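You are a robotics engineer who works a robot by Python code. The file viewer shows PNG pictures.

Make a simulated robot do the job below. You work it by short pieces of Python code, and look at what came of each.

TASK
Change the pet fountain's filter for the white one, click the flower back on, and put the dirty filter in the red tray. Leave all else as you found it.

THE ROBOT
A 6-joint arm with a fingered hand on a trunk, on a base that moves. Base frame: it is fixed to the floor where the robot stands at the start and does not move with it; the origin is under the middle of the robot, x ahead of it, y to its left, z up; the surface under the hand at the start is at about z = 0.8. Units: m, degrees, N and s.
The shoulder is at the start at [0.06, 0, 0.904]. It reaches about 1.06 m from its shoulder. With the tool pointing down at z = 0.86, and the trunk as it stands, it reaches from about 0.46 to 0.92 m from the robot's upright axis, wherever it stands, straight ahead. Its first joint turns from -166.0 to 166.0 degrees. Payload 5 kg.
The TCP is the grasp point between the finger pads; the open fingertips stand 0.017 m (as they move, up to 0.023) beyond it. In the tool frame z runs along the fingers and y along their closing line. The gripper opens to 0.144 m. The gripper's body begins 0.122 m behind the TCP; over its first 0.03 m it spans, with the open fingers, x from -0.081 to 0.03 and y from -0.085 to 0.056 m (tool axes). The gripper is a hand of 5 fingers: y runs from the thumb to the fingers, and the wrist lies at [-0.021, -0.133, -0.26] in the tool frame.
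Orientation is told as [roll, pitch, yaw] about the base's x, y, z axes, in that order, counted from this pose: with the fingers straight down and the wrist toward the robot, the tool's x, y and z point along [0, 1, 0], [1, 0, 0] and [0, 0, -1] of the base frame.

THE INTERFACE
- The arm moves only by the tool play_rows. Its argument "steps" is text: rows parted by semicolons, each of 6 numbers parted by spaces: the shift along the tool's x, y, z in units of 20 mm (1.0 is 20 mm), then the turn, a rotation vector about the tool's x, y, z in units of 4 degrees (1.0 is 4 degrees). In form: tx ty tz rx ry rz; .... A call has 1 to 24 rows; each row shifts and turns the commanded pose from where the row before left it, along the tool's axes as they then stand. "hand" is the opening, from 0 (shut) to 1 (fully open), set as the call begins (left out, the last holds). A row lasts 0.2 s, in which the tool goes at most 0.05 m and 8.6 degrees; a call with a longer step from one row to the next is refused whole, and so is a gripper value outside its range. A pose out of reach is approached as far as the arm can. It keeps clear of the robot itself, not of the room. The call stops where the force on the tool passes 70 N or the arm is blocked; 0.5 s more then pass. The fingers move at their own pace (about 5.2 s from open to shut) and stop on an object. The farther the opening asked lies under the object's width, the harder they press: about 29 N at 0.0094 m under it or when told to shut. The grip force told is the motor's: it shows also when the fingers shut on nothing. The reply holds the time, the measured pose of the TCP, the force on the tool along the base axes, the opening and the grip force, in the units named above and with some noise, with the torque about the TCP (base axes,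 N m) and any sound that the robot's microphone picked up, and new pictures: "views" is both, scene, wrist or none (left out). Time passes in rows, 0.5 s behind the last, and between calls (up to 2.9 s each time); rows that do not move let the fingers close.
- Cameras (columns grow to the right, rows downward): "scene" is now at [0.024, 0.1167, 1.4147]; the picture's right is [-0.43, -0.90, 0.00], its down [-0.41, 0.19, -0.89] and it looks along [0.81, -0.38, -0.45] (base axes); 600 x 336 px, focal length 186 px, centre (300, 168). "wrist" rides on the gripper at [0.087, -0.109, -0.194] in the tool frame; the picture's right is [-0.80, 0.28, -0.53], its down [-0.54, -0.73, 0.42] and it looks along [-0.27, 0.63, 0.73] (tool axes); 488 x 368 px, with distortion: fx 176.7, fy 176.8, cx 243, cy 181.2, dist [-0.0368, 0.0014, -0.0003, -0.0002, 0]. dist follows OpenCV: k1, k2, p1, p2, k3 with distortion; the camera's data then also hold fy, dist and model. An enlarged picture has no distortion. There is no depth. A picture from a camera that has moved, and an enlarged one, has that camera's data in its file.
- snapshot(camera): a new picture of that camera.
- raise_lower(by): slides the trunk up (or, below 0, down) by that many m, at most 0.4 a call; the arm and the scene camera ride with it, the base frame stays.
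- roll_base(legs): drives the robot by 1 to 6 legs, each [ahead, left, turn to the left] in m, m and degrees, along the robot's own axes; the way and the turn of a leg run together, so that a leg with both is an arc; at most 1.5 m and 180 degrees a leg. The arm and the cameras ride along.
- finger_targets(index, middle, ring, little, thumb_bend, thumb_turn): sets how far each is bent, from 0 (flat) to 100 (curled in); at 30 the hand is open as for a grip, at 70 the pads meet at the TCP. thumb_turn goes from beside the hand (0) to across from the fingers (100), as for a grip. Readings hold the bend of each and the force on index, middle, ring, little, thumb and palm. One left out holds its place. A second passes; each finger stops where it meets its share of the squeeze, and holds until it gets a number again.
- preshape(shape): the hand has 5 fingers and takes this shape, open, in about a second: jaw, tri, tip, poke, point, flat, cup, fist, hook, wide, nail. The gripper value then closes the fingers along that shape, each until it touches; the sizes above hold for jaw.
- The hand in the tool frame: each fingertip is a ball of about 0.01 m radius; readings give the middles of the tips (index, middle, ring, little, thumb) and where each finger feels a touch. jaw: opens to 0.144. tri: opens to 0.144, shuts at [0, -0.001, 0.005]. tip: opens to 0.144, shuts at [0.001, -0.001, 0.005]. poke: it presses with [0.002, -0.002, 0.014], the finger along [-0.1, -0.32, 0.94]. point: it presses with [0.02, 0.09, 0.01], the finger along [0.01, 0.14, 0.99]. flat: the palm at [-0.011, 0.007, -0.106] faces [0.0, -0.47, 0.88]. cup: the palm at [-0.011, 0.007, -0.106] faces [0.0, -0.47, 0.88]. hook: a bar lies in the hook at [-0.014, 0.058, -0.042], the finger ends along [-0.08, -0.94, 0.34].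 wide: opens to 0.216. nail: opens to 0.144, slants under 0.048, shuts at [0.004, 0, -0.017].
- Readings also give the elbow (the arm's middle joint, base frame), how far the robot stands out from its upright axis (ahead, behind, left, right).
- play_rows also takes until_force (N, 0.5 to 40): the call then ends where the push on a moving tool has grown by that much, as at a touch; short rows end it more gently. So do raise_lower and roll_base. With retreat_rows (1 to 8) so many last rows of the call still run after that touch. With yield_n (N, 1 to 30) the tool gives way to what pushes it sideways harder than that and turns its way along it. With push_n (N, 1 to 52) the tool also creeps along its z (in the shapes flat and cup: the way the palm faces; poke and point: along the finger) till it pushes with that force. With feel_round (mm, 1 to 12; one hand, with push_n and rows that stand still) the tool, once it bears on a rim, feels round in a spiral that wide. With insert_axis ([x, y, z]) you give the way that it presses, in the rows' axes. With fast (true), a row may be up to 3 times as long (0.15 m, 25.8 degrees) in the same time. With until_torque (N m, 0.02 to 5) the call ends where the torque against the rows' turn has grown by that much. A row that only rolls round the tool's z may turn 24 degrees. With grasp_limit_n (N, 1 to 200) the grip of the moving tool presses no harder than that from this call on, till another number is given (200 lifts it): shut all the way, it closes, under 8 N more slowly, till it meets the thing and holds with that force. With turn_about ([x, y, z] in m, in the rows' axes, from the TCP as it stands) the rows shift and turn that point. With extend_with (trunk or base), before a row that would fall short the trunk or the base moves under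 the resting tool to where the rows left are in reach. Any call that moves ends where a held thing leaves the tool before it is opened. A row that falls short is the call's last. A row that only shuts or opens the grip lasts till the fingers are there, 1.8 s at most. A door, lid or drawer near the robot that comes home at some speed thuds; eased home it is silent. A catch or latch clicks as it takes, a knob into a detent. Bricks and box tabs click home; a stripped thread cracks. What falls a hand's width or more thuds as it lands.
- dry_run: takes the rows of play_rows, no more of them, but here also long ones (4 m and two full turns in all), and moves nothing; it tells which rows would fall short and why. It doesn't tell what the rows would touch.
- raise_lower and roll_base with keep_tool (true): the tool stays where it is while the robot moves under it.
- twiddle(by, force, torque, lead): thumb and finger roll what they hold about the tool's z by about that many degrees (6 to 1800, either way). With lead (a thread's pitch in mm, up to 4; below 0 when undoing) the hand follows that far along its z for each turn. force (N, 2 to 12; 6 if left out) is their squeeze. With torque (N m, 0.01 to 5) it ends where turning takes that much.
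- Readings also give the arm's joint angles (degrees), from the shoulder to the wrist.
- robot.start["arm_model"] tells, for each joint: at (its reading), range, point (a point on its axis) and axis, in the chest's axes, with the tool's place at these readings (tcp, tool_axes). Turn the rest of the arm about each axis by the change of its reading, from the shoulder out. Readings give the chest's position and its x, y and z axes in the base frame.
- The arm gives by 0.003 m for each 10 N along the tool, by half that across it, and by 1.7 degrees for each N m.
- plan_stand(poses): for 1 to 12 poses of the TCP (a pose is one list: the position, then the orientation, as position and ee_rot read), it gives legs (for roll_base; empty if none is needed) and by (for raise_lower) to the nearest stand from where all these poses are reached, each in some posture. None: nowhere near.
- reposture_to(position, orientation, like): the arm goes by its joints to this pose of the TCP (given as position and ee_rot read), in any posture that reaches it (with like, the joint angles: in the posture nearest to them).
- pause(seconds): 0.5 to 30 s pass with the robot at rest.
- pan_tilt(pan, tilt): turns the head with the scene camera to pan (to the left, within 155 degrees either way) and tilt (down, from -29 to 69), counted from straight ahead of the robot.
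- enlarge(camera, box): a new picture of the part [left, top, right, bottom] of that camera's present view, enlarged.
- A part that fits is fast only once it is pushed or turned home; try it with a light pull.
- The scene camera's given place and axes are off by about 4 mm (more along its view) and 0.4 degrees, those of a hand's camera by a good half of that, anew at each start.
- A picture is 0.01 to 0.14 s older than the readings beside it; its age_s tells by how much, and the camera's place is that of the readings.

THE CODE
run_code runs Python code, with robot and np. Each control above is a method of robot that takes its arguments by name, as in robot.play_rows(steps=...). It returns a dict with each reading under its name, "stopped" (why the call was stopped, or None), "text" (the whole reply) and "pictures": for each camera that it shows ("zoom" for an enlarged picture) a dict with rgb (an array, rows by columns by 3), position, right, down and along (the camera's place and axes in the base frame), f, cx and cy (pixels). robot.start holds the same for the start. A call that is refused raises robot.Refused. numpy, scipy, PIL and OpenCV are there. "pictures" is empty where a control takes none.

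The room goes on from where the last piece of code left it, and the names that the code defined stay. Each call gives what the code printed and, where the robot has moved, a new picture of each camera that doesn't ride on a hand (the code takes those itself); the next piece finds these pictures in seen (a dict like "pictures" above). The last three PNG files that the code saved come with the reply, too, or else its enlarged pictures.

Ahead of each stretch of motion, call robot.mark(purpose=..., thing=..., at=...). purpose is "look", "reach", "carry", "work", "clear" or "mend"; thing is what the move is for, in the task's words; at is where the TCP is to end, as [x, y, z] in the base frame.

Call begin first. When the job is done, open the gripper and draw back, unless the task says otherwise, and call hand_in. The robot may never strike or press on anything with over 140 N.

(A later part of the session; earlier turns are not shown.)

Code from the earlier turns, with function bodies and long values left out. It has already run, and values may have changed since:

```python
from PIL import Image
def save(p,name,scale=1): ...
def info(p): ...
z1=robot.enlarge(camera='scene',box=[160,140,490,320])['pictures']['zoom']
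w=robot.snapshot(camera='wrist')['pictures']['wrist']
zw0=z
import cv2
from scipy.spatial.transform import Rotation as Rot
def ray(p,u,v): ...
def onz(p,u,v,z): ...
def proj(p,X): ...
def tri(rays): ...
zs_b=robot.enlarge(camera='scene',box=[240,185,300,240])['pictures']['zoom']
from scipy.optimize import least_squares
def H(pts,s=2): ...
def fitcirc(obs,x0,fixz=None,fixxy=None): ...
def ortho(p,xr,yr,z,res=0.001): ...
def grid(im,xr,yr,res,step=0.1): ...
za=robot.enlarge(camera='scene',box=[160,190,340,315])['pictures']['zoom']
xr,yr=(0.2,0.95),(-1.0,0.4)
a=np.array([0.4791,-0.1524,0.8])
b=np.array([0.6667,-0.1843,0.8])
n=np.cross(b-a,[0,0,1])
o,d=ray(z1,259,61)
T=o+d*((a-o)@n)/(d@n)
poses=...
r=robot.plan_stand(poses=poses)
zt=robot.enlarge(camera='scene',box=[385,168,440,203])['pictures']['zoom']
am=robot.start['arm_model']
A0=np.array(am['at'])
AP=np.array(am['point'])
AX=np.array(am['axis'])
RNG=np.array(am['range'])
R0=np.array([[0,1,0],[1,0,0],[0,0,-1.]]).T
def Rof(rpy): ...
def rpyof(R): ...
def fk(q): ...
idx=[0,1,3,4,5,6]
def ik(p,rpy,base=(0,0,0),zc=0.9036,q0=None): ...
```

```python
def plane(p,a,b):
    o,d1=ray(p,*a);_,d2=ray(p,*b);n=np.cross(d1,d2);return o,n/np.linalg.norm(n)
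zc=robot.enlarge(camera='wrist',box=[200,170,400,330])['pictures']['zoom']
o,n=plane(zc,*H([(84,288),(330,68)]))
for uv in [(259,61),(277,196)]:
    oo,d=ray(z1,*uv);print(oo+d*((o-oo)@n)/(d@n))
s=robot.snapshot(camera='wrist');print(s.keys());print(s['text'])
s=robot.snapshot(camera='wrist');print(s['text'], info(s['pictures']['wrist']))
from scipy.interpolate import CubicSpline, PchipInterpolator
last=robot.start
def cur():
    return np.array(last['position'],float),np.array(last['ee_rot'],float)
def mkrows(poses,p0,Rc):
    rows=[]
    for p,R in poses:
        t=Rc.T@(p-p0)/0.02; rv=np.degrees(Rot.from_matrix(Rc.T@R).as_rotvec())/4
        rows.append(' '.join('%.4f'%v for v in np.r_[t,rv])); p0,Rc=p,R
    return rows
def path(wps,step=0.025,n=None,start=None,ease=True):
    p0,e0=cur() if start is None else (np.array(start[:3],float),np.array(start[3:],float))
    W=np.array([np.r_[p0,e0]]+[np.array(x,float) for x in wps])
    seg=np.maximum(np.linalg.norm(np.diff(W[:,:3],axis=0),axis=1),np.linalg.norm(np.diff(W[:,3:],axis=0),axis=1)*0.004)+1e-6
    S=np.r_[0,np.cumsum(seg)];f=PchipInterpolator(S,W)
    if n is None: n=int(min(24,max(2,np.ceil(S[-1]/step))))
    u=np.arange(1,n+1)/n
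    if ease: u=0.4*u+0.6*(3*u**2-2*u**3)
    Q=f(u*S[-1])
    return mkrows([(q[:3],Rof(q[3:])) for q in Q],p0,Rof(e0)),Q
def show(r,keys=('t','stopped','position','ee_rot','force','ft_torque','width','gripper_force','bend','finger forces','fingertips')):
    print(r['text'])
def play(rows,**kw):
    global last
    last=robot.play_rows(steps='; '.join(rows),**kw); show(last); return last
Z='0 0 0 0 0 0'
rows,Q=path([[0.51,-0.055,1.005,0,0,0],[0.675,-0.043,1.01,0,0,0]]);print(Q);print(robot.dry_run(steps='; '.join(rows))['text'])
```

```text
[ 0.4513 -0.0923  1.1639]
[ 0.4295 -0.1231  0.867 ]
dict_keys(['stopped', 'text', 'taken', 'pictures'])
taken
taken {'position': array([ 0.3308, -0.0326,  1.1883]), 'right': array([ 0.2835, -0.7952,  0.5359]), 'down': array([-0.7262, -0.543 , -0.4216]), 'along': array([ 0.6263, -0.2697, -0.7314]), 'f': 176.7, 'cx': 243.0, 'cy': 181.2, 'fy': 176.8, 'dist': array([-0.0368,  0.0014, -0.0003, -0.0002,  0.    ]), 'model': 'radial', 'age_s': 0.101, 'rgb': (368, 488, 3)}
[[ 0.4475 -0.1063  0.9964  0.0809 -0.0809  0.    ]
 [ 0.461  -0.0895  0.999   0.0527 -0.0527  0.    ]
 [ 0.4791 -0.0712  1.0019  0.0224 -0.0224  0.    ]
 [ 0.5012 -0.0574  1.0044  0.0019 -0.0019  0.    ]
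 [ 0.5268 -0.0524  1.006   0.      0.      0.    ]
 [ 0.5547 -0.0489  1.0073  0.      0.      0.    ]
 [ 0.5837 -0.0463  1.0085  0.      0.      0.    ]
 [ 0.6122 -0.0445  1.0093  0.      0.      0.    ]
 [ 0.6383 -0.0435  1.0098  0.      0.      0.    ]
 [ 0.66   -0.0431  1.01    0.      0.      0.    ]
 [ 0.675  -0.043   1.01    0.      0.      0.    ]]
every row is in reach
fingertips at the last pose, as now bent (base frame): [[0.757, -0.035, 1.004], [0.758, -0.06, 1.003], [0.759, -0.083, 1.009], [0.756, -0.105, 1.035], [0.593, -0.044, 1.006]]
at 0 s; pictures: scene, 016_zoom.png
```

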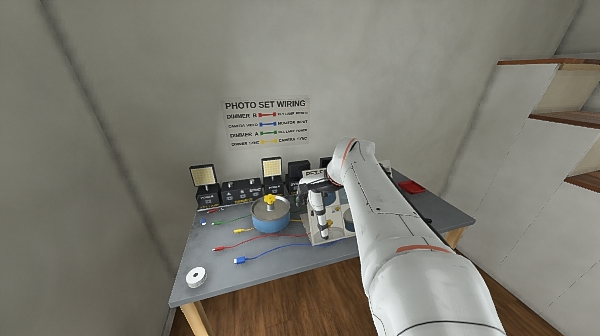

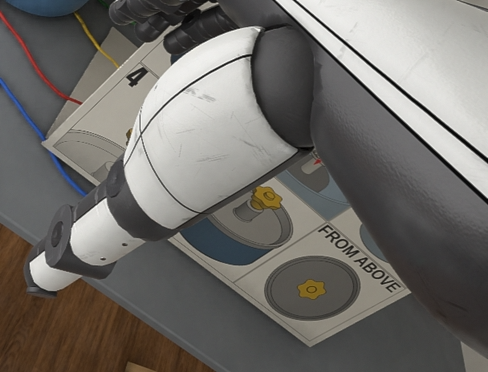

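```python
robot.mark(purpose='reach',thing='flower',at=[0.675,-0.046,0.935])
last=robot.preshape(shape='tri');show(last)
rows,Q=path([[0.51,-0.055,1.003,0,0,0],[0.675,-0.043,1.0,0,0,0]],n=13)
r=play(rows,hand=0.58,views='wrist')
w1=r['pictures']['wrist'];save(w1,'w.png',2)
```

```text
t: 0.9
position: [0.4386, -0.1178, 0.9948]
ee_rot: [0.0, -0.1, -0.1]
force: [-0.6, 0.7, 0.3]
ft_torque: [0.0, 0.03, -0.05]
width: 0.1421
gripper_force: 0.1
shape: tri
bend: [31.0, 30.0, 94.0, 92.0, 31.0, 97.0]
finger forces: [0.1, 0.0, 0.1, 0.0, 0.1, 0.0]
fingertips: [[0.0119, 0.0811, 0.0048], [-0.013, 0.082, 0.0061], [-0.0354, -0.0099, -0.0756], [-0.0523, -0.0132, -0.08], [0.0001, -0.0837, 0.0028]]
joint angles: [29.6, -27.6, 0.0, 120.4, 3.2, 65.3, -54.3]
elbow: [-0.0523, 0.0661, 1.2343]
trunk travel left (down, up): [-0.313, 0.277]
robot x, y, heading: [0.0049, -0.0021, -0.2]
stands out: [0.547, 0.319, 0.319, 0.319]
chest position: [-0.0001, 0.0004, 0.9036]
chest axes: [[1.0, 0.0, 0.0], [0.0, 1.0, -0.0002], [0.0, 0.0002, 1.0]]
head pan, tilt: [-25.2, 26.8]
t: 4.8
position: [0.6762, -0.0449, 0.9998]
ee_rot: [0.0, 0.0, 0.0]
force: [0.2, 0.2, -0.7]
ft_torque: [-0.01, 0.03, -0.02]
width: 0.084
gripper_force: 0.0
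shape: tri
bend: [47.0, 47.0, 95.0, 96.0, 46.0, 99.0]
finger forces: [0.0, 0.0, 0.0, 0.0, 0.0, 0.0]
fingertips: [[0.012, 0.0505, 0.0067], [-0.0125, 0.0523, 0.0064], [-0.0344, -0.0098, -0.0778], [-0.0501, -0.0111, -0.0875], [0.0, -0.0524, 0.0052]]
joint angles: [7.8, 5.6, 0.0, 88.9, -9.1, 57.2, -25.5]
elbow: [0.1332, -0.0105, 1.2532]
joints allow a turn about the tool's z of: [110.0, -90.0]
trunk travel left (down, up): [-0.313, 0.277]
robot x, y, heading: [0.0049, -0.0021, -0.2]
stands out: [0.772, 0.319, 0.319, 0.319]
chest position: [-0.0001, 0.0003, 0.9041]
chest axes: [[1.0, 0.0, -0.0009], [0.0, 1.0, -0.0002], [0.0009, 0.0002, 1.0]]
head pan, tilt: [-25.2, 26.8]
at 5 s; pictures: scene, w.png
```

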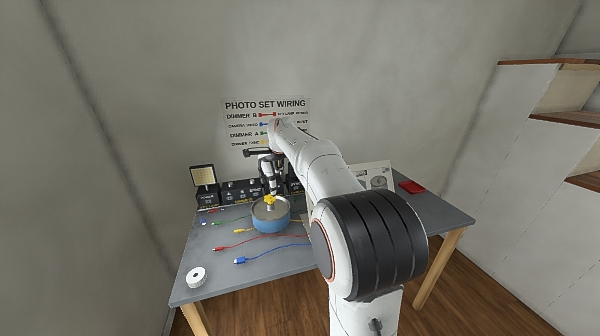

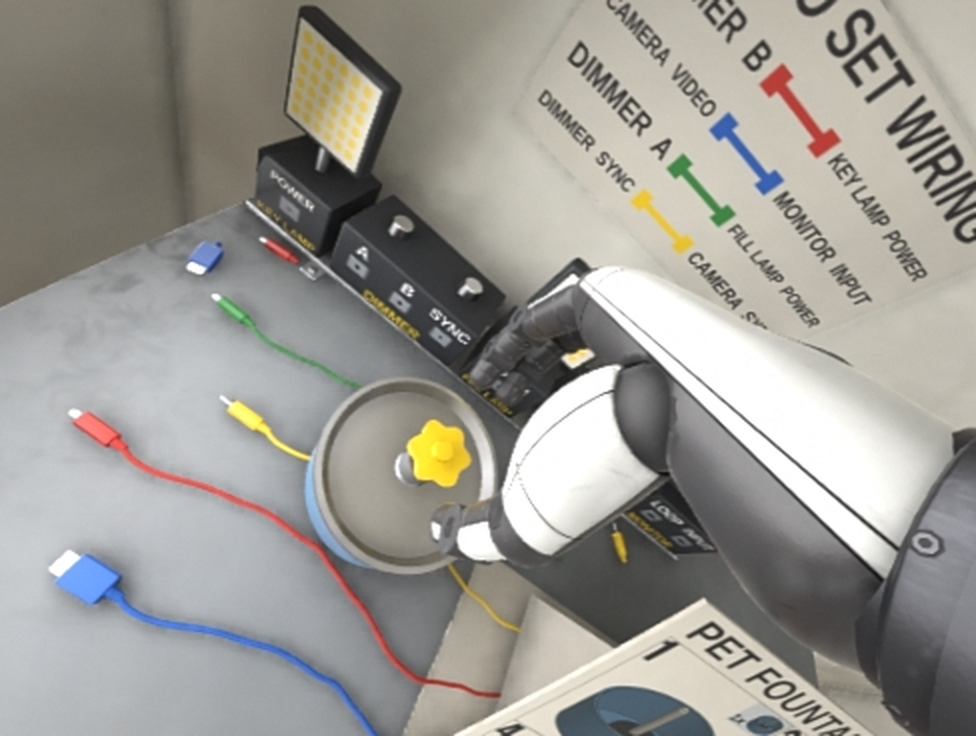

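```python
zw1=robot.enlarge(camera='wrist',box=[145,180,265,295])['pictures']['zoom']; save(zw1,'z1.png',2); print(info(zw1))
zw1f=robot.enlarge(camera='wrist',box=[190,202,245,252])['pictures']['zoom']; save(zw1f,'z2.png',2); print(info(zw1f))
a=robot.enlarge(camera='scene',box=[340,155,400,195])['pictures']['zoom']
b=robot.enlarge(camera='wrist',box=[220,280,460,368])['pictures']['zoom']
im=Image.new('RGB',(1088,372));im.paste(Image.fromarray(a['rgb']),(0,0));im.paste(Image.fromarray(b['rgb']),(600,0));im.save('z3.png')
print('card corner',tri([ray(z1,259,61),ray(w1,*H([(704,599)])[0])]))
```

```text
{'position': array([0.5662, 0.0425, 1.1924]), 'right': array([ 0.2837, -0.796 ,  0.5347]), 'down': array([-0.7258, -0.5427, -0.4227]), 'along': array([ 0.6267, -0.2681, -0.7317]), 'f': 556.6, 'cx': 367.3, 'cy': 3.7, 'age_s': 0.103, 'rgb': (372, 488, 3)}
{'position': array([0.5662, 0.0425, 1.1924]), 'right': array([ 0.2837, -0.796 ,  0.5347]), 'down': array([-0.7258, -0.5427, -0.4227]), 'along': array([ 0.6267, -0.2681, -0.7317]), 'f': 1299.1, 'cx': 433.2, 'cy': -153.0, 'age_s': 0.103, 'rgb': (372, 488, 3)}
card corner (array([ 0.6248, -0.1771,  1.062 ]), [np.float64(0.00012936438901417027), np.float64(0.00012936438901411972)])
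at 5 s; pictures: z1.png, z2.png, z3.png
```

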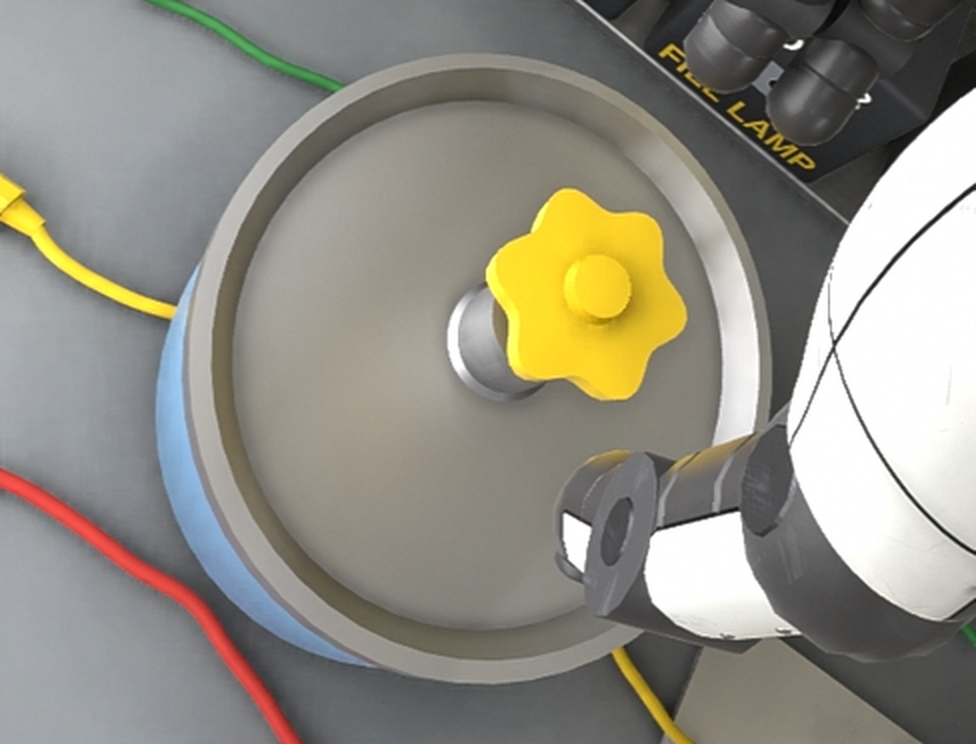

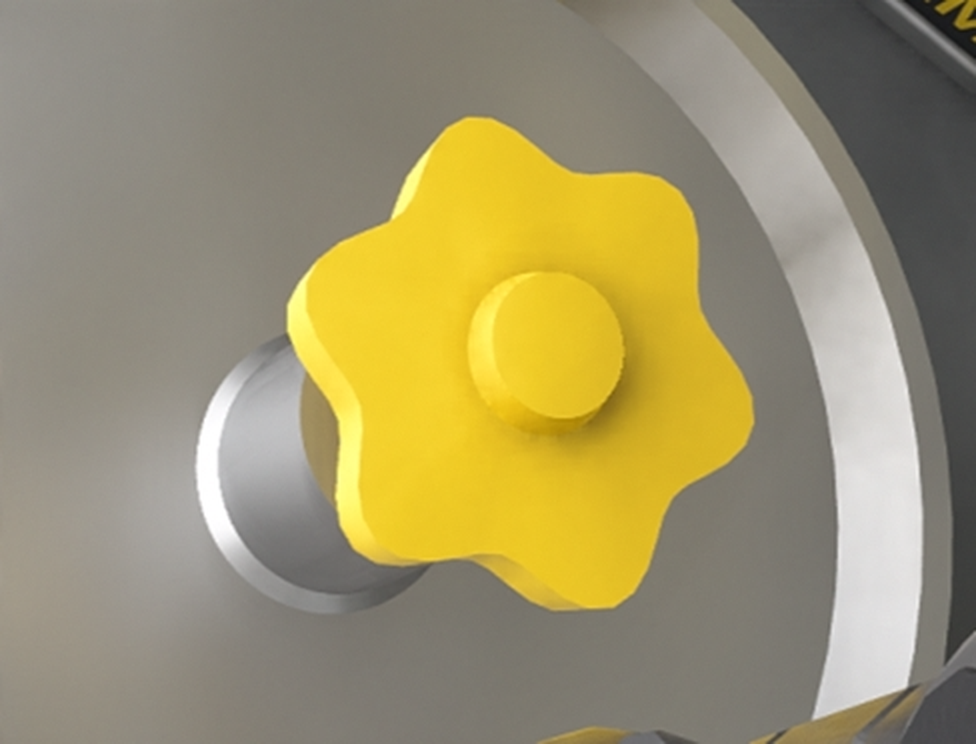

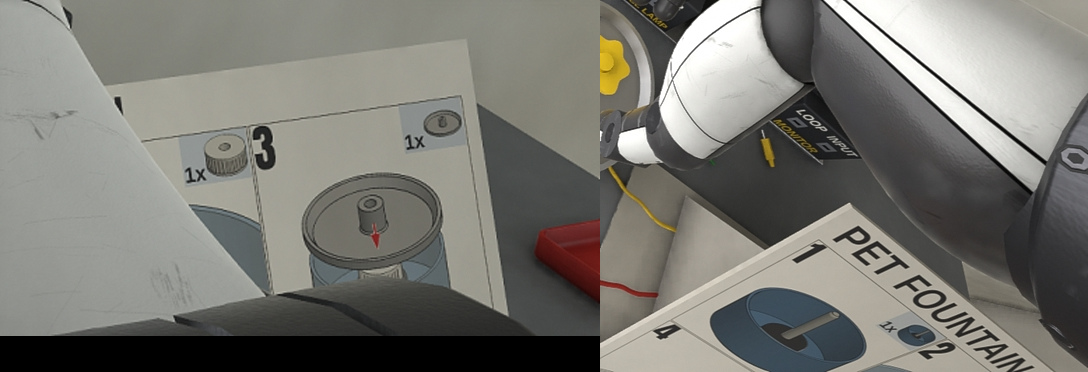

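```python
rA=ray(zs_b,*H([(597,144)])[0]);rB=ray(zw0,*H([(578,232)])[0]);rC=ray(zw1f,*H([(558,345)])[0])
print(tri([rA,rC]),tri([rB,rC]),tri([rA,rB,rC]))
pet=[(477,117),(679,186),(753,414),(620,605),(376,544),(307,285)]
val=[(578,173),(699,313),(673,498),(495,555),(359,408),(404,215)]
petB=[(546,175),(614,213),(646,280),(596,318),(521,268),(494,200)]
for sh in range(6):
    T=[tri([ray(zw1f,*H([a])[0]),ray(zw0,*H([petB[(i+sh)%6]])[0])]) for i,a in enumerate(pet)]
    if np.mean([t[1][0] for t in T])<0.003: print(sh,np.array([t[0] for t in T]),np.mean([t[0] for t in T],0))
for z in [0.932]:
    P=np.array([onz(zw1f,*uv,z) for uv in H(pet)]);c=P.mean(0);print(c,np.linalg.norm(P-c,axis=1),np.degrees(np.arctan2(*(P-c)[:,1::-1].T)))
    P=np.array([onz(zw1f,*uv,z) for uv in H(val)]);c=P.mean(0);print(c,np.linalg.norm(P-c,axis=1),np.degrees(np.arctan2(*(P-c)[:,1::-1].T)))
o1=(zw1,H([(480,53),(187,365),(772,375),(490,684),(270,150),(700,165),(270,580)]))
print('rim',fitcirc([o1,(zw0,H([(400,134),(270,185),(248,260),(714,430),(590,557),(680,340)]))],[0.67,-0.04,0.88,0.08]),fitcirc([o1,(zs_b,H([(363,295),(847,260),(590,429),(420,190),(760,147)]))],[0.67,-0.04,0.88,0.08]))
o1=(zw1,H([(470,101),(232,365),(724,370),(480,629)]))
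print('floor',fitcirc([o1,(zw0,H([(279,280),(400,182),(671,440),(640,520)])),(zs_b,H([(401,310),(815,275),(480,200),(720,178)]))],[0.67,-0.04,0.88,0.08]))
o1=(zw1f,H([(196,465),(340,613),(240,364),(240,570),(420,575)]))
print('collar base',fitcirc([o1,(zs_b,H([(560,290),(657,283),(608,318),(580,312),(640,308)])),(zw0,H([(444,340),(510,396),(470,382),(536,380)]))],[0.67,-0.04,0.88,0.015]))
for nm,a,b in [('redplug',(207,210),(72,413)),('blue',(204,288),(60,560)),('yel',(301,223),(222,396)),('green',(291,162),(214,296))]:
    print(nm,tri([ray(w,*H([a])[0]),ray(w1,*H([b])[0])]))
```

```text
(array([ 0.683 , -0.0465,  0.9368]), [np.float64(0.0011977290358429278), np.float64(0.001197729035842934)]) (array([ 0.6841, -0.046 ,  0.9336]), [np.float64(0.0003747939800024434), np.float64(0.0003747939800023995)]) (array([ 0.6832, -0.0464,  0.9356]), [np.float64(0.0018972544429294426), np.float64(0.0014732343504885632), np.float64(0.0007128478274638062)])
0 [[ 0.7059 -0.0281  0.9279]
 [ 0.7104 -0.0532  0.9299]
 [ 0.6901 -0.0724  0.9308]
 [ 0.6643 -0.0656  0.9269]
 [ 0.657  -0.0373  0.9298]
 [ 0.6788 -0.0192  0.9273]] [ 0.6844 -0.046   0.9288]
[ 0.6832 -0.0454  0.932 ] [0.0274 0.0277 0.0273 0.028  0.0283 0.0279] [  40.6433  -16.7802  -76.5387 -136.7531  162.0331  103.2422]
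[ 0.6827 -0.0453  0.932 ] [0.0222 0.0216 0.0219 0.0219 0.022  0.0217] [  10.4127  -48.2515 -107.2652 -169.6797  132.2355   72.3355]
rim (array([ 0.6848, -0.046 ,  0.8779,  0.0884]), np.float64(0.004156152265443899)) (array([ 0.682 , -0.046 ,  0.8857,  0.0873]), np.float64(0.0016726653508656597))
floor (array([ 0.6833, -0.0468,  0.8721,  0.076 ]), np.float64(0.0027243346304358235))
collar base (array([ 0.6826, -0.0463,  0.873 ,  0.0178]), np.float64(0.002528093619703558))
redplug (array([0.6104, 0.2099, 0.8069]), [np.float64(0.0009444436420648983), np.float64(0.00094444364206488)])
blue (array([0.5256, 0.1436, 0.8071]), [np.float64(0.0004736987785470609), np.float64(0.0004736987785470815)])
yel (array([0.6782, 0.1367, 0.8042]), [np.float64(0.0005772548386451893), np.float64(0.0005772548386452064)])
green (array([0.7634, 0.2102, 0.8036]), [np.float64(0.001004897233946929), np.float64(0.0010048972339470803)])
at 5 s; pictures: none, as the robot has not moved
```

```python
C=np.array([0.6837,-0.046])
robot.mark(purpose='reach',thing='flower',at=[C[0],C[1],0.9305])
rows,Q=path([[C[0],C[1],0.965,0,0,11],[C[0],C[1],0.9305,0,0,12]],n=7)
r=play(rows,hand=0.5,views='wrist')
zw2=robot.enlarge(camera='wrist',box=[190,160,310,275])['pictures']['zoom']; save(zw2,'z1.png',2); print(info(zw2))
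zs2=robot.enlarge(camera='scene',box=[240,175,300,235])['pictures']['zoom']; save(zs2,'z2.png',2)
```

```text
t: 6.5
position: [0.6837, -0.0446, 0.9295]
ee_rot: [0.1, 0.5, 12.0]
force: [0.5, 0.1, 0.0]
ft_torque: [0.02, 0.01, 0.0]
width: 0.0722
gripper_force: 0.1
shape: tri
bend: [50.0, 50.0, 95.0, 96.0, 50.0, 100.0]
finger forces: [0.1, 0.0, 0.0, 0.1, 0.0, 0.1]
fingertips: [[0.0122, 0.0459, 0.0061], [-0.013, 0.0463, 0.005], [-0.0344, -0.0098, -0.0778], [-0.0522, -0.012, -0.0867], [0.0006, -0.0468, 0.0038]]
joint angles: [10.7, 9.6, 0.0, 93.4, 5.9, 51.4, -46.4]
elbow: [0.1561, -0.0178, 1.2454]
joints allow a turn about the tool's z of: [130.0, -90.0]
trunk travel left (down, up): [-0.313, 0.277]
robot x, y, heading: [0.0049, -0.0021, -0.2]
stands out: [0.781, 0.319, 0.319, 0.319]
chest position: [0.0001, 0.0003, 0.9041]
chest axes: [[1.0, 0.0, -0.0011], [0.0, 1.0, -0.0002], [0.0011, 0.0002, 1.0]]
head pan, tilt: [-25.2, 26.8]
{'position': array([0.56  , 0.0162, 1.1242]), 'right': array([ 0.4475, -0.7196,  0.531 ]), 'down': array([-0.5978, -0.6823, -0.4209]), 'along': array([ 0.6652, -0.1291, -0.7355]), 'f': 563.7, 'cx': 221.0, 'cy': 68.0, 'age_s': 0.102, 'rgb': (372, 488, 3)}
at 7 s; pictures: scene, z1.png, z2.png
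```

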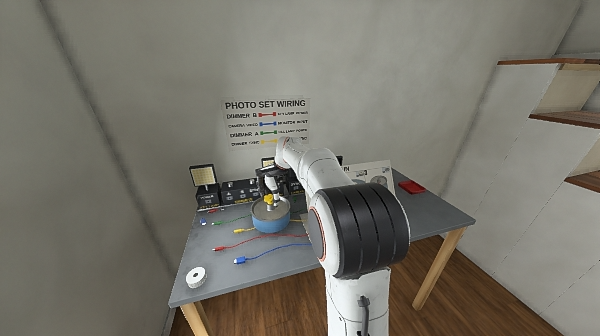

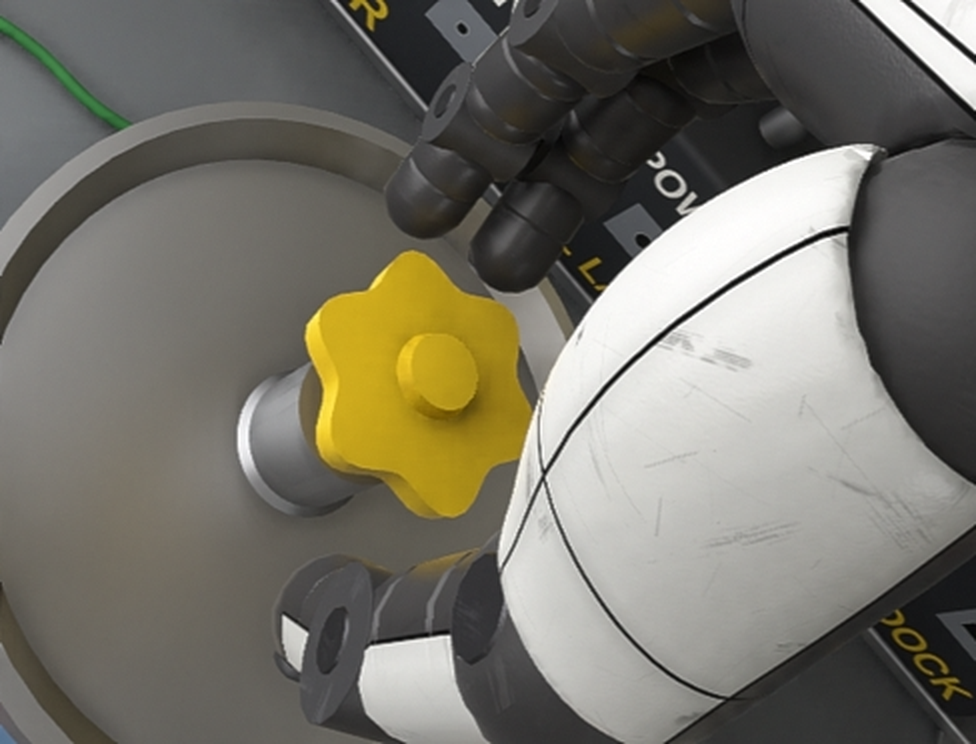

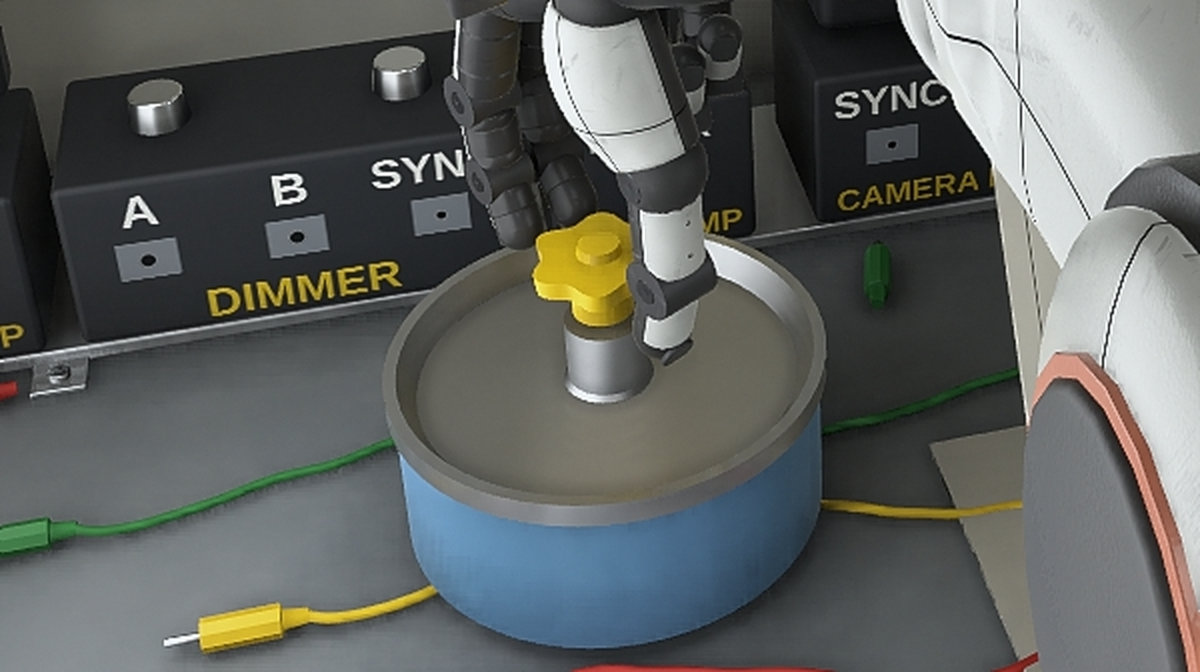

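```python
def tipsW(r=None):
    r=r or last
    return np.array(r['position'])+np.array(r['fingertips'])@Rof(r['ee_rot']).T
def overlay(p,name,pts=(),circles=(),balls=(),s=2):
    im=np.array(Image.fromarray(np.asarray(p['rgb']).astype(np.uint8)).resize((p['rgb'].shape[1]*s,p['rgb'].shape[0]*s),Image.LANCZOS))
    def S(uv): return ((uv+0.5)*s-0.5)
    for X in pts:
        u,v=S(proj(p,X)[0]);cv2.drawMarker(im,(int(round(u)),int(round(v))),(255,0,0),0,10,1)
    for X,rad in balls:
        u,v=S(proj(p,X)[0]);d=(np.array(X)-p['position'])@p['along'];cv2.circle(im,(int(round(u)),int(round(v))),int(rad*p['f']*s/d),(0,255,0),1)
    for c in circles:
        a=np.linspace(0,2*np.pi,73);P=np.c_[c[0]+c[3]*np.cos(a),c[1]+c[3]*np.sin(a),np.full(73,c[2])]
        cv2.polylines(im,[np.round(S(proj(p,P))*8).astype(np.int32)],False,(255,0,255),1,cv2.LINE_AA,3)
    Image.fromarray(im).save(name)
rD=ray(zw2,*H([(444,371)])[0])
print(tri([rB,rD]),tri([rC,rD]),tri([rB,rC,rD]))
T=tipsW()
circ=[(C[0],C[1],0.929,0.028),(C[0],C[1],0.871,0.0178),(C[0],C[1],0.880,0.088),(C[0],C[1],0.902,0.0158)]
overlay(zw2,'z1.png',balls=[(T[i],0.01) for i in (0,1,4)],circles=circ)
overlay(zs2,'z2.png',balls=[(T[i],0.01) for i in (0,1,4)],circles=circ+[(C[0],C[1],0.8,0.085)])
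```

```text
(array([ 0.6854, -0.0463,  0.933 ]), [np.float64(0.0007572678064456111), np.float64(0.0007572678064456395)]) (array([ 0.682 , -0.0448,  0.9388]), [np.float64(0.0002659495770804096), np.float64(0.0002659495770802338)]) (array([ 0.6845, -0.0462,  0.9337]), [np.float64(0.0007583802679932929), np.float64(0.00029144837308232483), np.float64(0.0008524906673760523)])
at 7 s; pictures: z1.png, z2.png
```

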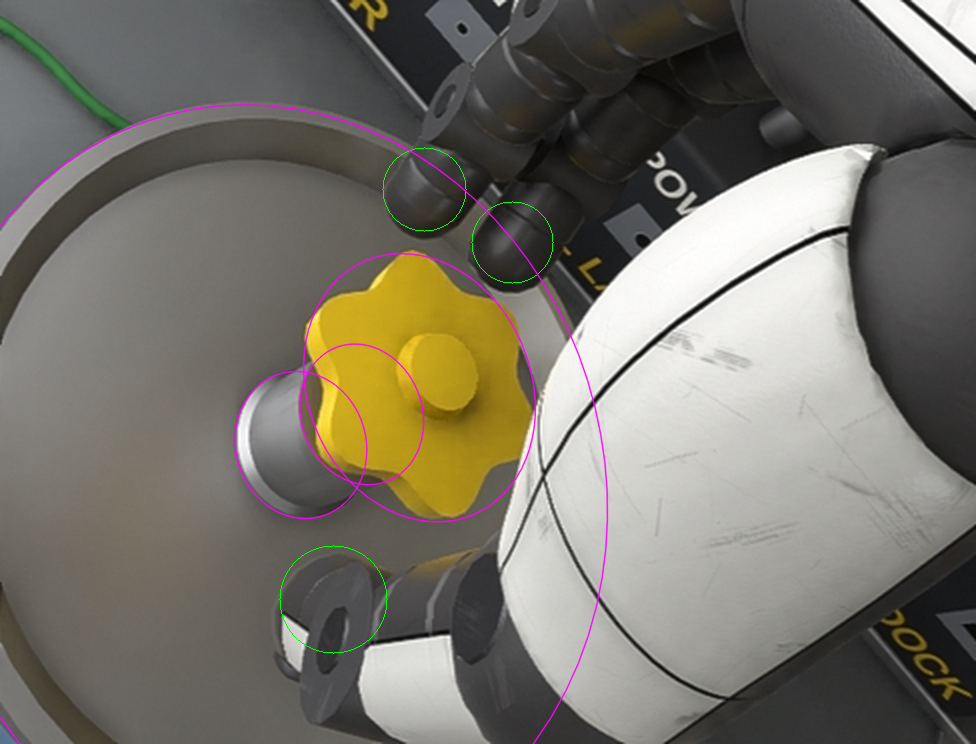

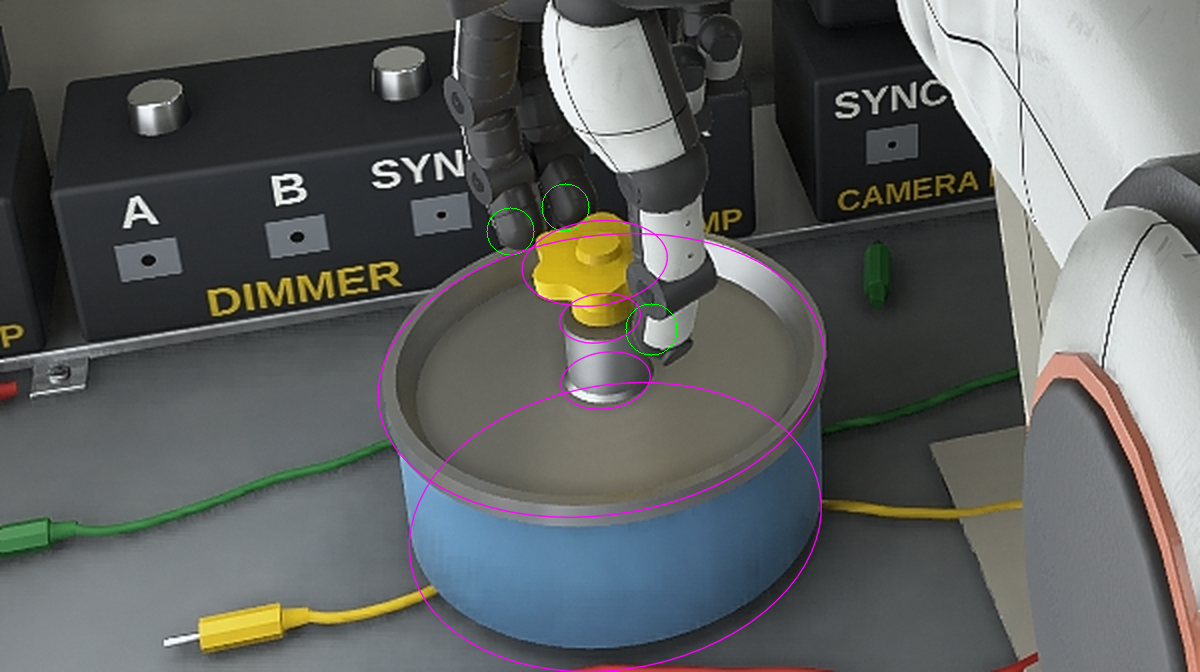

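```python
r=play(['0 0.05 -0.05 0 0 0']+[Z]*6,hand=0.15,grasp_limit_n=25)
zw3=robot.enlarge(camera='wrist',box=[190,160,310,275])['pictures']['zoom']; save(zw3,'z1.png',2)
```

```text
t: 8.3
position: [0.6835, -0.0458, 0.9305]
ee_rot: [0.1, 0.4, 12.1]
force: [1.7, -0.5, 0.7]
mean force: [1.26, -0.32, 0.21]
ft_torque: [0.01, -0.02, -0.06]
width: 0.0447
gripper_force: 25.5
shape: tri
bend: [58.0, 58.0, 100.0, 100.0, 58.0, 100.0]
finger forces: [12.1, 11.4, 0.1, 0.1, 21.2, 0.1]
fingertips: [[0.0129, 0.0318, 0.0047], [-0.0114, 0.0332, 0.0051], [-0.0348, -0.0088, -0.0904], [-0.0524, -0.0093, -0.0975], [-0.0003, -0.0317, 0.0037]]
touch: [[0.0103, 0.0252, 0.0049], [-0.0114, 0.0263, 0.0051], -, -, [-0.001, -0.0239, 0.004]]
joint angles: [10.7, 9.7, 0.0, 93.3, 5.9, 51.4, -46.3]
elbow: [0.1581, -0.0141, 1.2457]
joints allow a turn about the tool's z of: [130.0, -90.0]
trunk travel left (down, up): [-0.313, 0.277]
robot x, y, heading: [0.0049, -0.0021, -0.2]
stands out: [0.773, 0.319, 0.319, 0.319]
chest position: [0.0002, 0.0002, 0.9041]
chest axes: [[1.0, 0.0, -0.0012], [0.0, 1.0, -0.0002], [0.0012, 0.0002, 1.0]]
head pan, tilt: [-25.2, 26.8]
at 8 s; pictures: scene, z1.png
```

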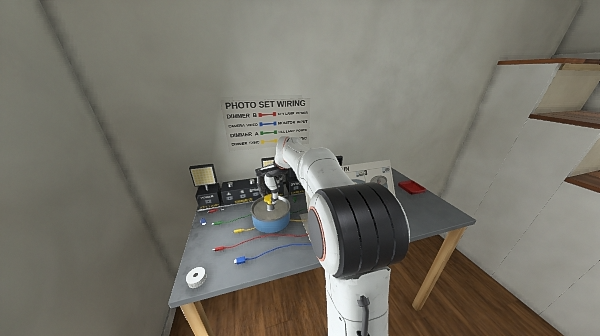

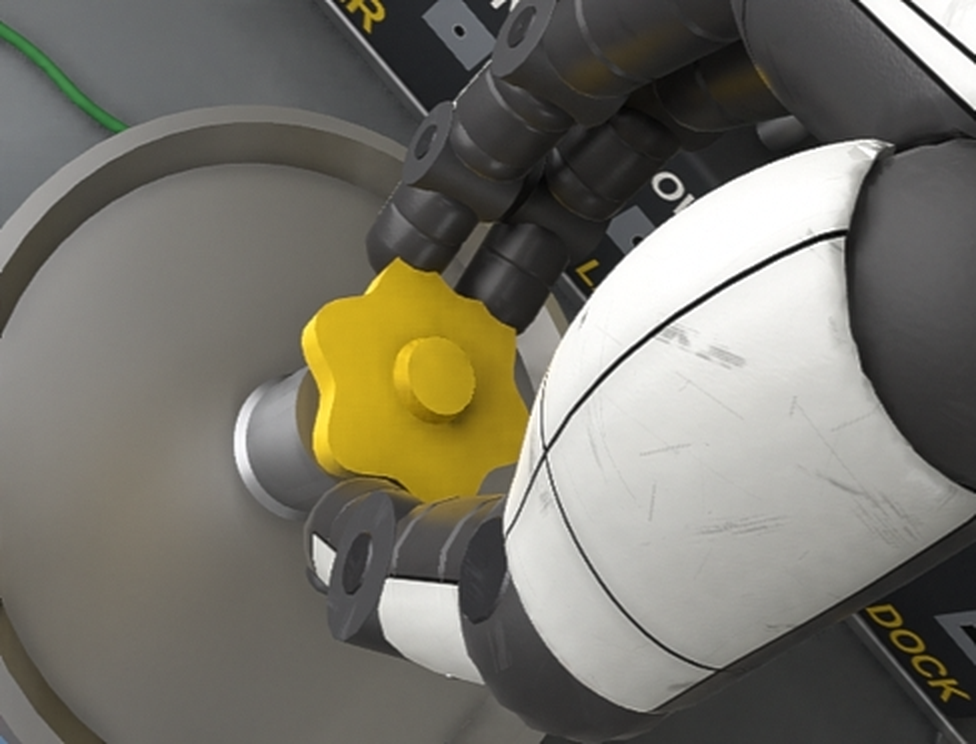

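```python
flower_grasp=dict(last)
robot.mark(purpose='work',thing='flower',at=[0.6835,-0.0458,0.9445])
r=play(['0 0 -0.1 0 0 0']*7+[Z]*2)
z=robot.enlarge(camera='wrist',box=[190,160,310,275])['pictures']['zoom']; save(z,'z1.png',2); zw4=z
z=robot.enlarge(camera='scene',box=[240,175,300,235])['pictures']['zoom']; save(z,'z2.png',2)
```

```text
t: 10.2
position: [0.6846, -0.0453, 0.9446]
ee_rot: [-0.1, 0.4, 12.0]
force: [0.0, 0.3, 0.2]
mean force: [0.27, -0.1, -0.52]
ft_torque: [-0.01, -0.03, -0.02]
width: 0.0445
gripper_force: 24.6
shape: tri
bend: [58.0, 58.0, 100.0, 100.0, 58.0, 100.0]
finger forces: [12.2, 11.1, 0.1, 0.0, 22.1, 0.0]
fingertips: [[0.0129, 0.0318, 0.0047], [-0.0112, 0.0317, 0.0047], [-0.0359, -0.0057, -0.093], [-0.0526, -0.0076, -0.1], [-0.0003, -0.0317, 0.0037]]
touch: [[0.0101, 0.025, 0.0047], [-0.0108, 0.0254, 0.0049], -, -, [-0.0015, -0.0242, 0.0042]]
joint angles: [10.7, 9.6, 0.0, 91.5, 4.6, 53.6, -46.1]
elbow: [0.1558, -0.0161, 1.2473]
joints allow a turn about the tool's z of: [130.0, -90.0]
trunk travel left (down, up): [-0.313, 0.277]
robot x, y, heading: [0.0049, -0.0021, -0.2]
stands out: [0.774, 0.319, 0.319, 0.319]
chest position: [0.0001, 0.0003, 0.9041]
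chest axes: [[1.0, 0.0, -0.0011], [0.0, 1.0, -0.0002], [0.0011, 0.0002, 1.0]]
head pan, tilt: [-25.2, 26.8]
heard: pop
at 10 s; pictures: scene, z1.png, z2.png
```

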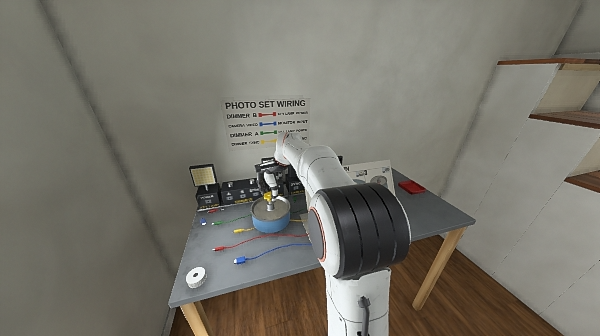

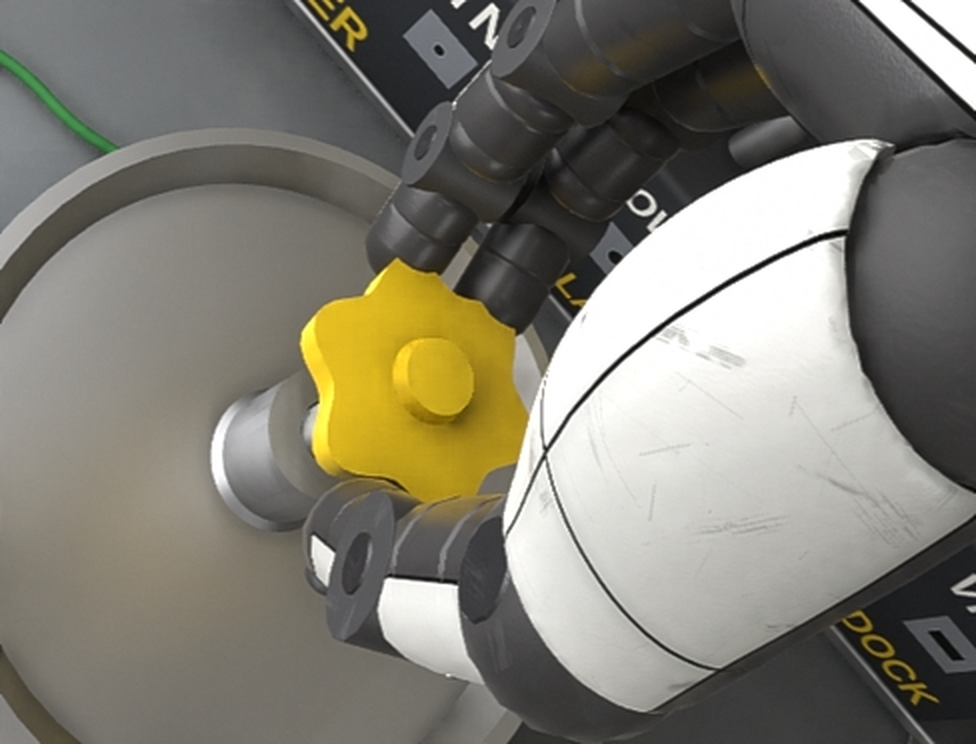

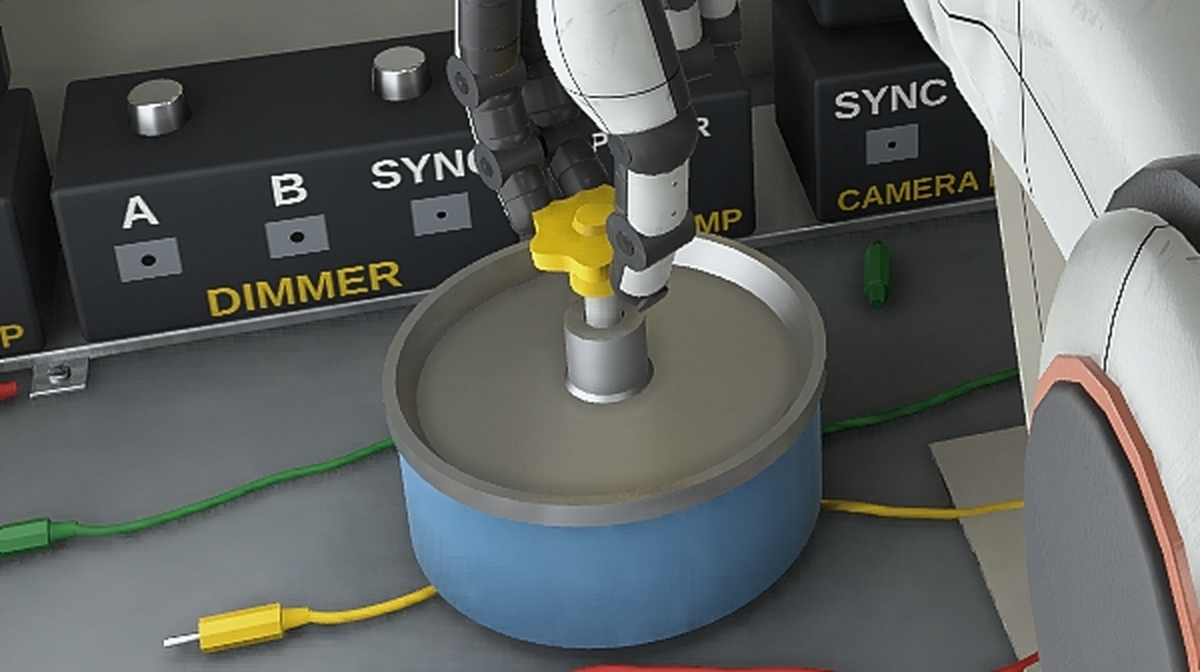

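```python
F=np.array([0.69,0.215])
robot.mark(purpose='carry',thing='flower',at=[F[0],F[1],0.827])
rows,Q=path([[0.6843,-0.0455,0.968,0,0,12],[0.685,0.0,0.98,0,0,12],[0.688,0.14,0.94,0,0,12],[F[0],F[1],0.865,0,0,12],[F[0],F[1],0.842,0,0,12]],n=18)
print(Q[:5])
r=play(rows)
r=play(['0 0 0.1 0 0 0']*12,until_force=2,views='wrist')
w5=r['pictures']['wrist'];save(w5,'w.png',2)
z=robot.enlarge(camera='scene',box=[185,190,305,255])['pictures']['zoom']; save(z,'z2.png',2)
```

```text
[[ 0.6844 -0.0455  0.9562 -0.0448  0.1791 12.    ]
 [ 0.6843 -0.0455  0.9675 -0.0003  0.0011 12.    ]
 [ 0.6844 -0.0378  0.9739  0.      0.     12.    ]
 [ 0.6847 -0.0159  0.9788  0.      0.     12.    ]
 [ 0.6851  0.0068  0.9799  0.      0.     12.    ]]
t: 14.4
position: [0.6878, 0.2167, 0.8432]
ee_rot: [0.2, -0.3, 12.3]
force: [-0.3, -0.5, -0.5]
ft_torque: [-0.04, 0.03, -0.01]
width: 0.0445
gripper_force: 25.0
shape: tri
bend: [58.0, 58.0, 100.0, 100.0, 58.0, 100.0]
finger forces: [12.1, 11.1, 0.0, 0.0, 22.0, 0.0]
fingertips: [[0.0129, 0.0318, 0.0047], [-0.0112, 0.0317, 0.0047], [-0.0359, -0.0057, -0.093], [-0.0526, -0.0076, -0.1], [-0.0003, -0.0317, 0.0037]]
touch: [[0.01, 0.0245, 0.0049], [-0.0099, 0.0254, 0.0053], -, -, [-0.0015, -0.0241, 0.0042]]
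joint angles: [-18.3, 16.2, 0.0, 97.6, -16.1, 33.9, 2.8]
elbow: [0.1901, 0.0401, 1.2317]
joints allow a turn about the tool's z of: [110.0, 0.0]
trunk travel left (down, up): [-0.313, 0.277]
robot x, y, heading: [0.0049, -0.0021, -0.2]
stands out: [0.778, 0.319, 0.319, 0.319]
chest position: [0.0012, -0.0003, 0.9043]
chest axes: [[1.0, 0.0, -0.0011], [0.0, 1.0, -0.0009], [0.0011, 0.0009, 1.0]]
head pan, tilt: [-25.2, 26.8]
t: 16.8
position: [0.6894, 0.2164, 0.8261]
ee_rot: [0.2, -0.3, 12.2]
force: [-0.8, 0.8, 1.0]
ft_torque: [0.03, -0.02, -0.01]
width: 0.043
gripper_force: 24.3
shape: tri
bend: [58.0, 58.0, 100.0, 100.0, 58.0, 100.0]
finger forces: [11.8, 9.9, 0.1, 0.0, 22.2, 0.0]
fingertips: [[0.0125, 0.0307, 0.0063], [-0.0112, 0.0317, 0.0047], [-0.0359, -0.0057, -0.093], [-0.0526, -0.0076, -0.1], [0.0003, -0.0328, 0.0042]]
touch: [[0.0113, 0.0251, 0.0064], [-0.0106, 0.0248, 0.0048], -, -, [-0.0003, -0.0245, 0.0039]]
joint angles: [-18.3, 17.1, 0.0, 98.7, -15.9, 31.6, 3.9]
elbow: [0.1932, 0.0411, 1.2315]
joints allow a turn about the tool's z of: [120.0, 0.0]
trunk travel left (down, up): [-0.313, 0.277]
robot x, y, heading: [0.0049, -0.0021, -0.2]
stands out: [0.778, 0.319, 0.319, 0.319]
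chest position: [0.0012, -0.0003, 0.9043]
chest axes: [[1.0, 0.0, -0.0011], [0.0, 1.0, -0.0009], [0.0011, 0.0009, 1.0]]
head pan, tilt: [-25.2, 26.8]
stopped in row 10: the force on the tool changed by as much as was asked; the commanded pose now lies on the row's line, as far along as the tool got
at 17 s; pictures: scene, w.png, z2.png
```

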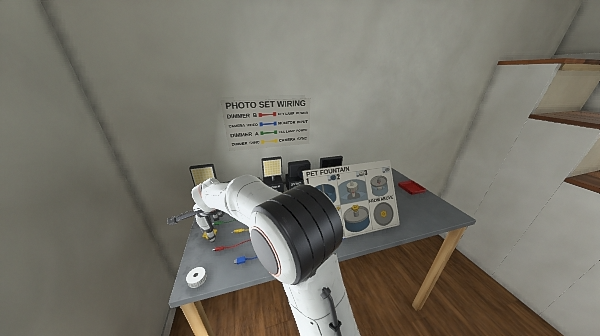

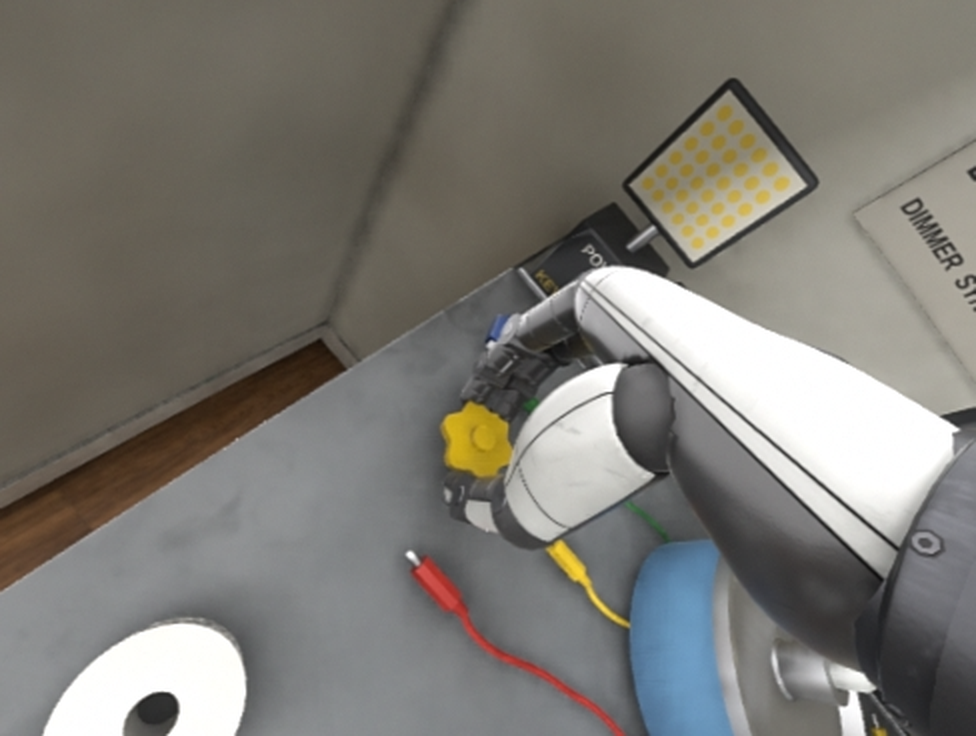

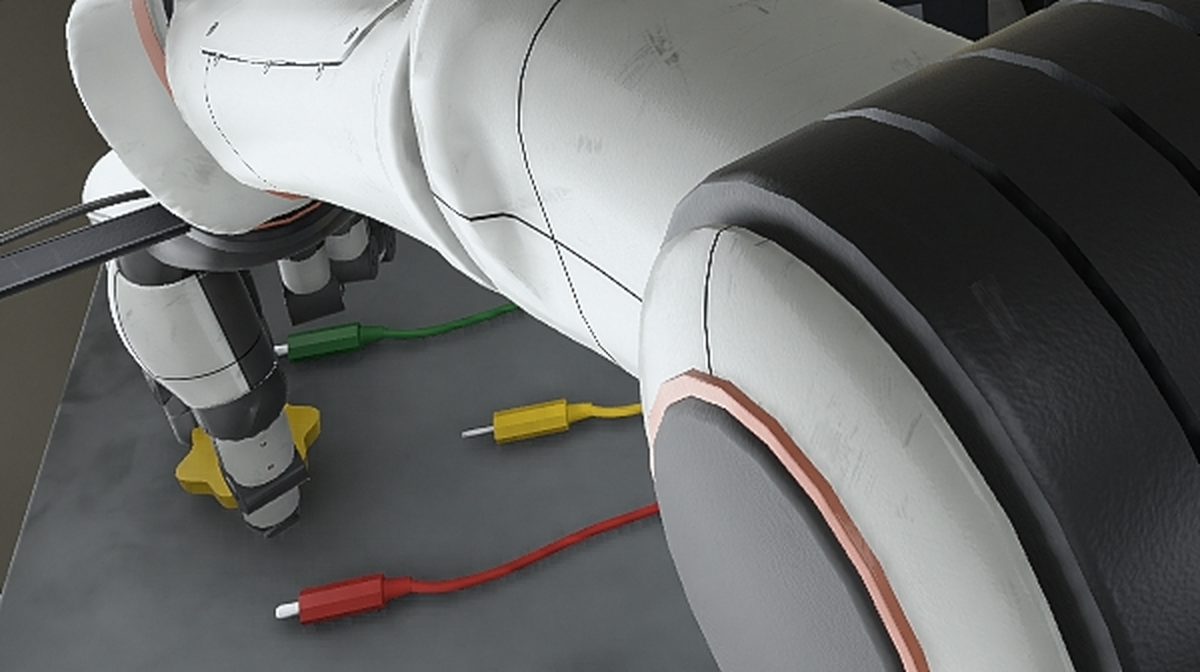

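```python
flower_set=dict(last)
z=robot.enlarge(camera='scene',box=[298,158,404,238])['pictures']['zoom']; save(z,'z1.png',2)
zw5=robot.enlarge(camera='wrist',box=[190,160,310,275])['pictures']['zoom']
zw5s=robot.enlarge(camera='wrist',box=[300,260,460,368])['pictures']['zoom']; save(zw5s,'z2.png',2)
robot.mark(purpose='clear',thing='flower',at=[0.6894,0.2164,0.88])
r=play([Z]*5,hand=0.47)
zw6=robot.enlarge(camera='wrist',box=[190,160,310,275])['pictures']['zoom']
def side(ps,name,s=1.5):
    W=sum(p['rgb'].shape[1] for p in ps);Hh=max(p['rgb'].shape[0] for p in ps)
    im=Image.new('RGB',(W,Hh));x=0
    for p in ps: im.paste(Image.fromarray(p['rgb']),(x,0));x+=p['rgb'].shape[1]
    im.resize((int(W*s),int(Hh*s)),Image.LANCZOS).save(name)
side([zw5,zw6],'z3.png')
```

```text
t: 19.0
position: [0.6895, 0.2164, 0.826]
ee_rot: [0.2, -0.3, 12.2]
force: [0.7, -0.5, 0.3]
mean force: [-0.07, -0.11, 0.32]
ft_torque: [-0.01, -0.01, -0.01]
width: 0.0675
gripper_force: 0.2
shape: tri
bend: [51.0, 51.0, 95.0, 96.0, 51.0, 100.0]
finger forces: [0.1, 0.0, 0.1, 0.0, 0.0, 0.1]
fingertips: [[0.013, 0.0443, 0.0057], [-0.0122, 0.0436, 0.0057], [-0.0352, -0.0099, -0.0786], [-0.0522, -0.0107, -0.0877], [0.0001, -0.0448, 0.004]]
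joint angles: [-18.3, 17.2, 0.0, 98.7, -15.9, 31.6, 4.0]
elbow: [0.1926, 0.0444, 1.234]
joints allow a turn about the tool's z of: [120.0, 0.0]
trunk travel left (down, up): [-0.313, 0.277]
robot x, y, heading: [0.0049, -0.0021, -0.2]
stands out: [0.785, 0.319, 0.319, 0.319]
chest position: [0.0012, -0.0003, 0.9043]
chest axes: [[1.0, 0.0, -0.0011], [0.0, 1.0, -0.0009], [0.0011, 0.0009, 1.0]]
head pan, tilt: [-25.2, 26.8]
at 19 s; pictures: scene, z1.png, z2.png, z3.png
```

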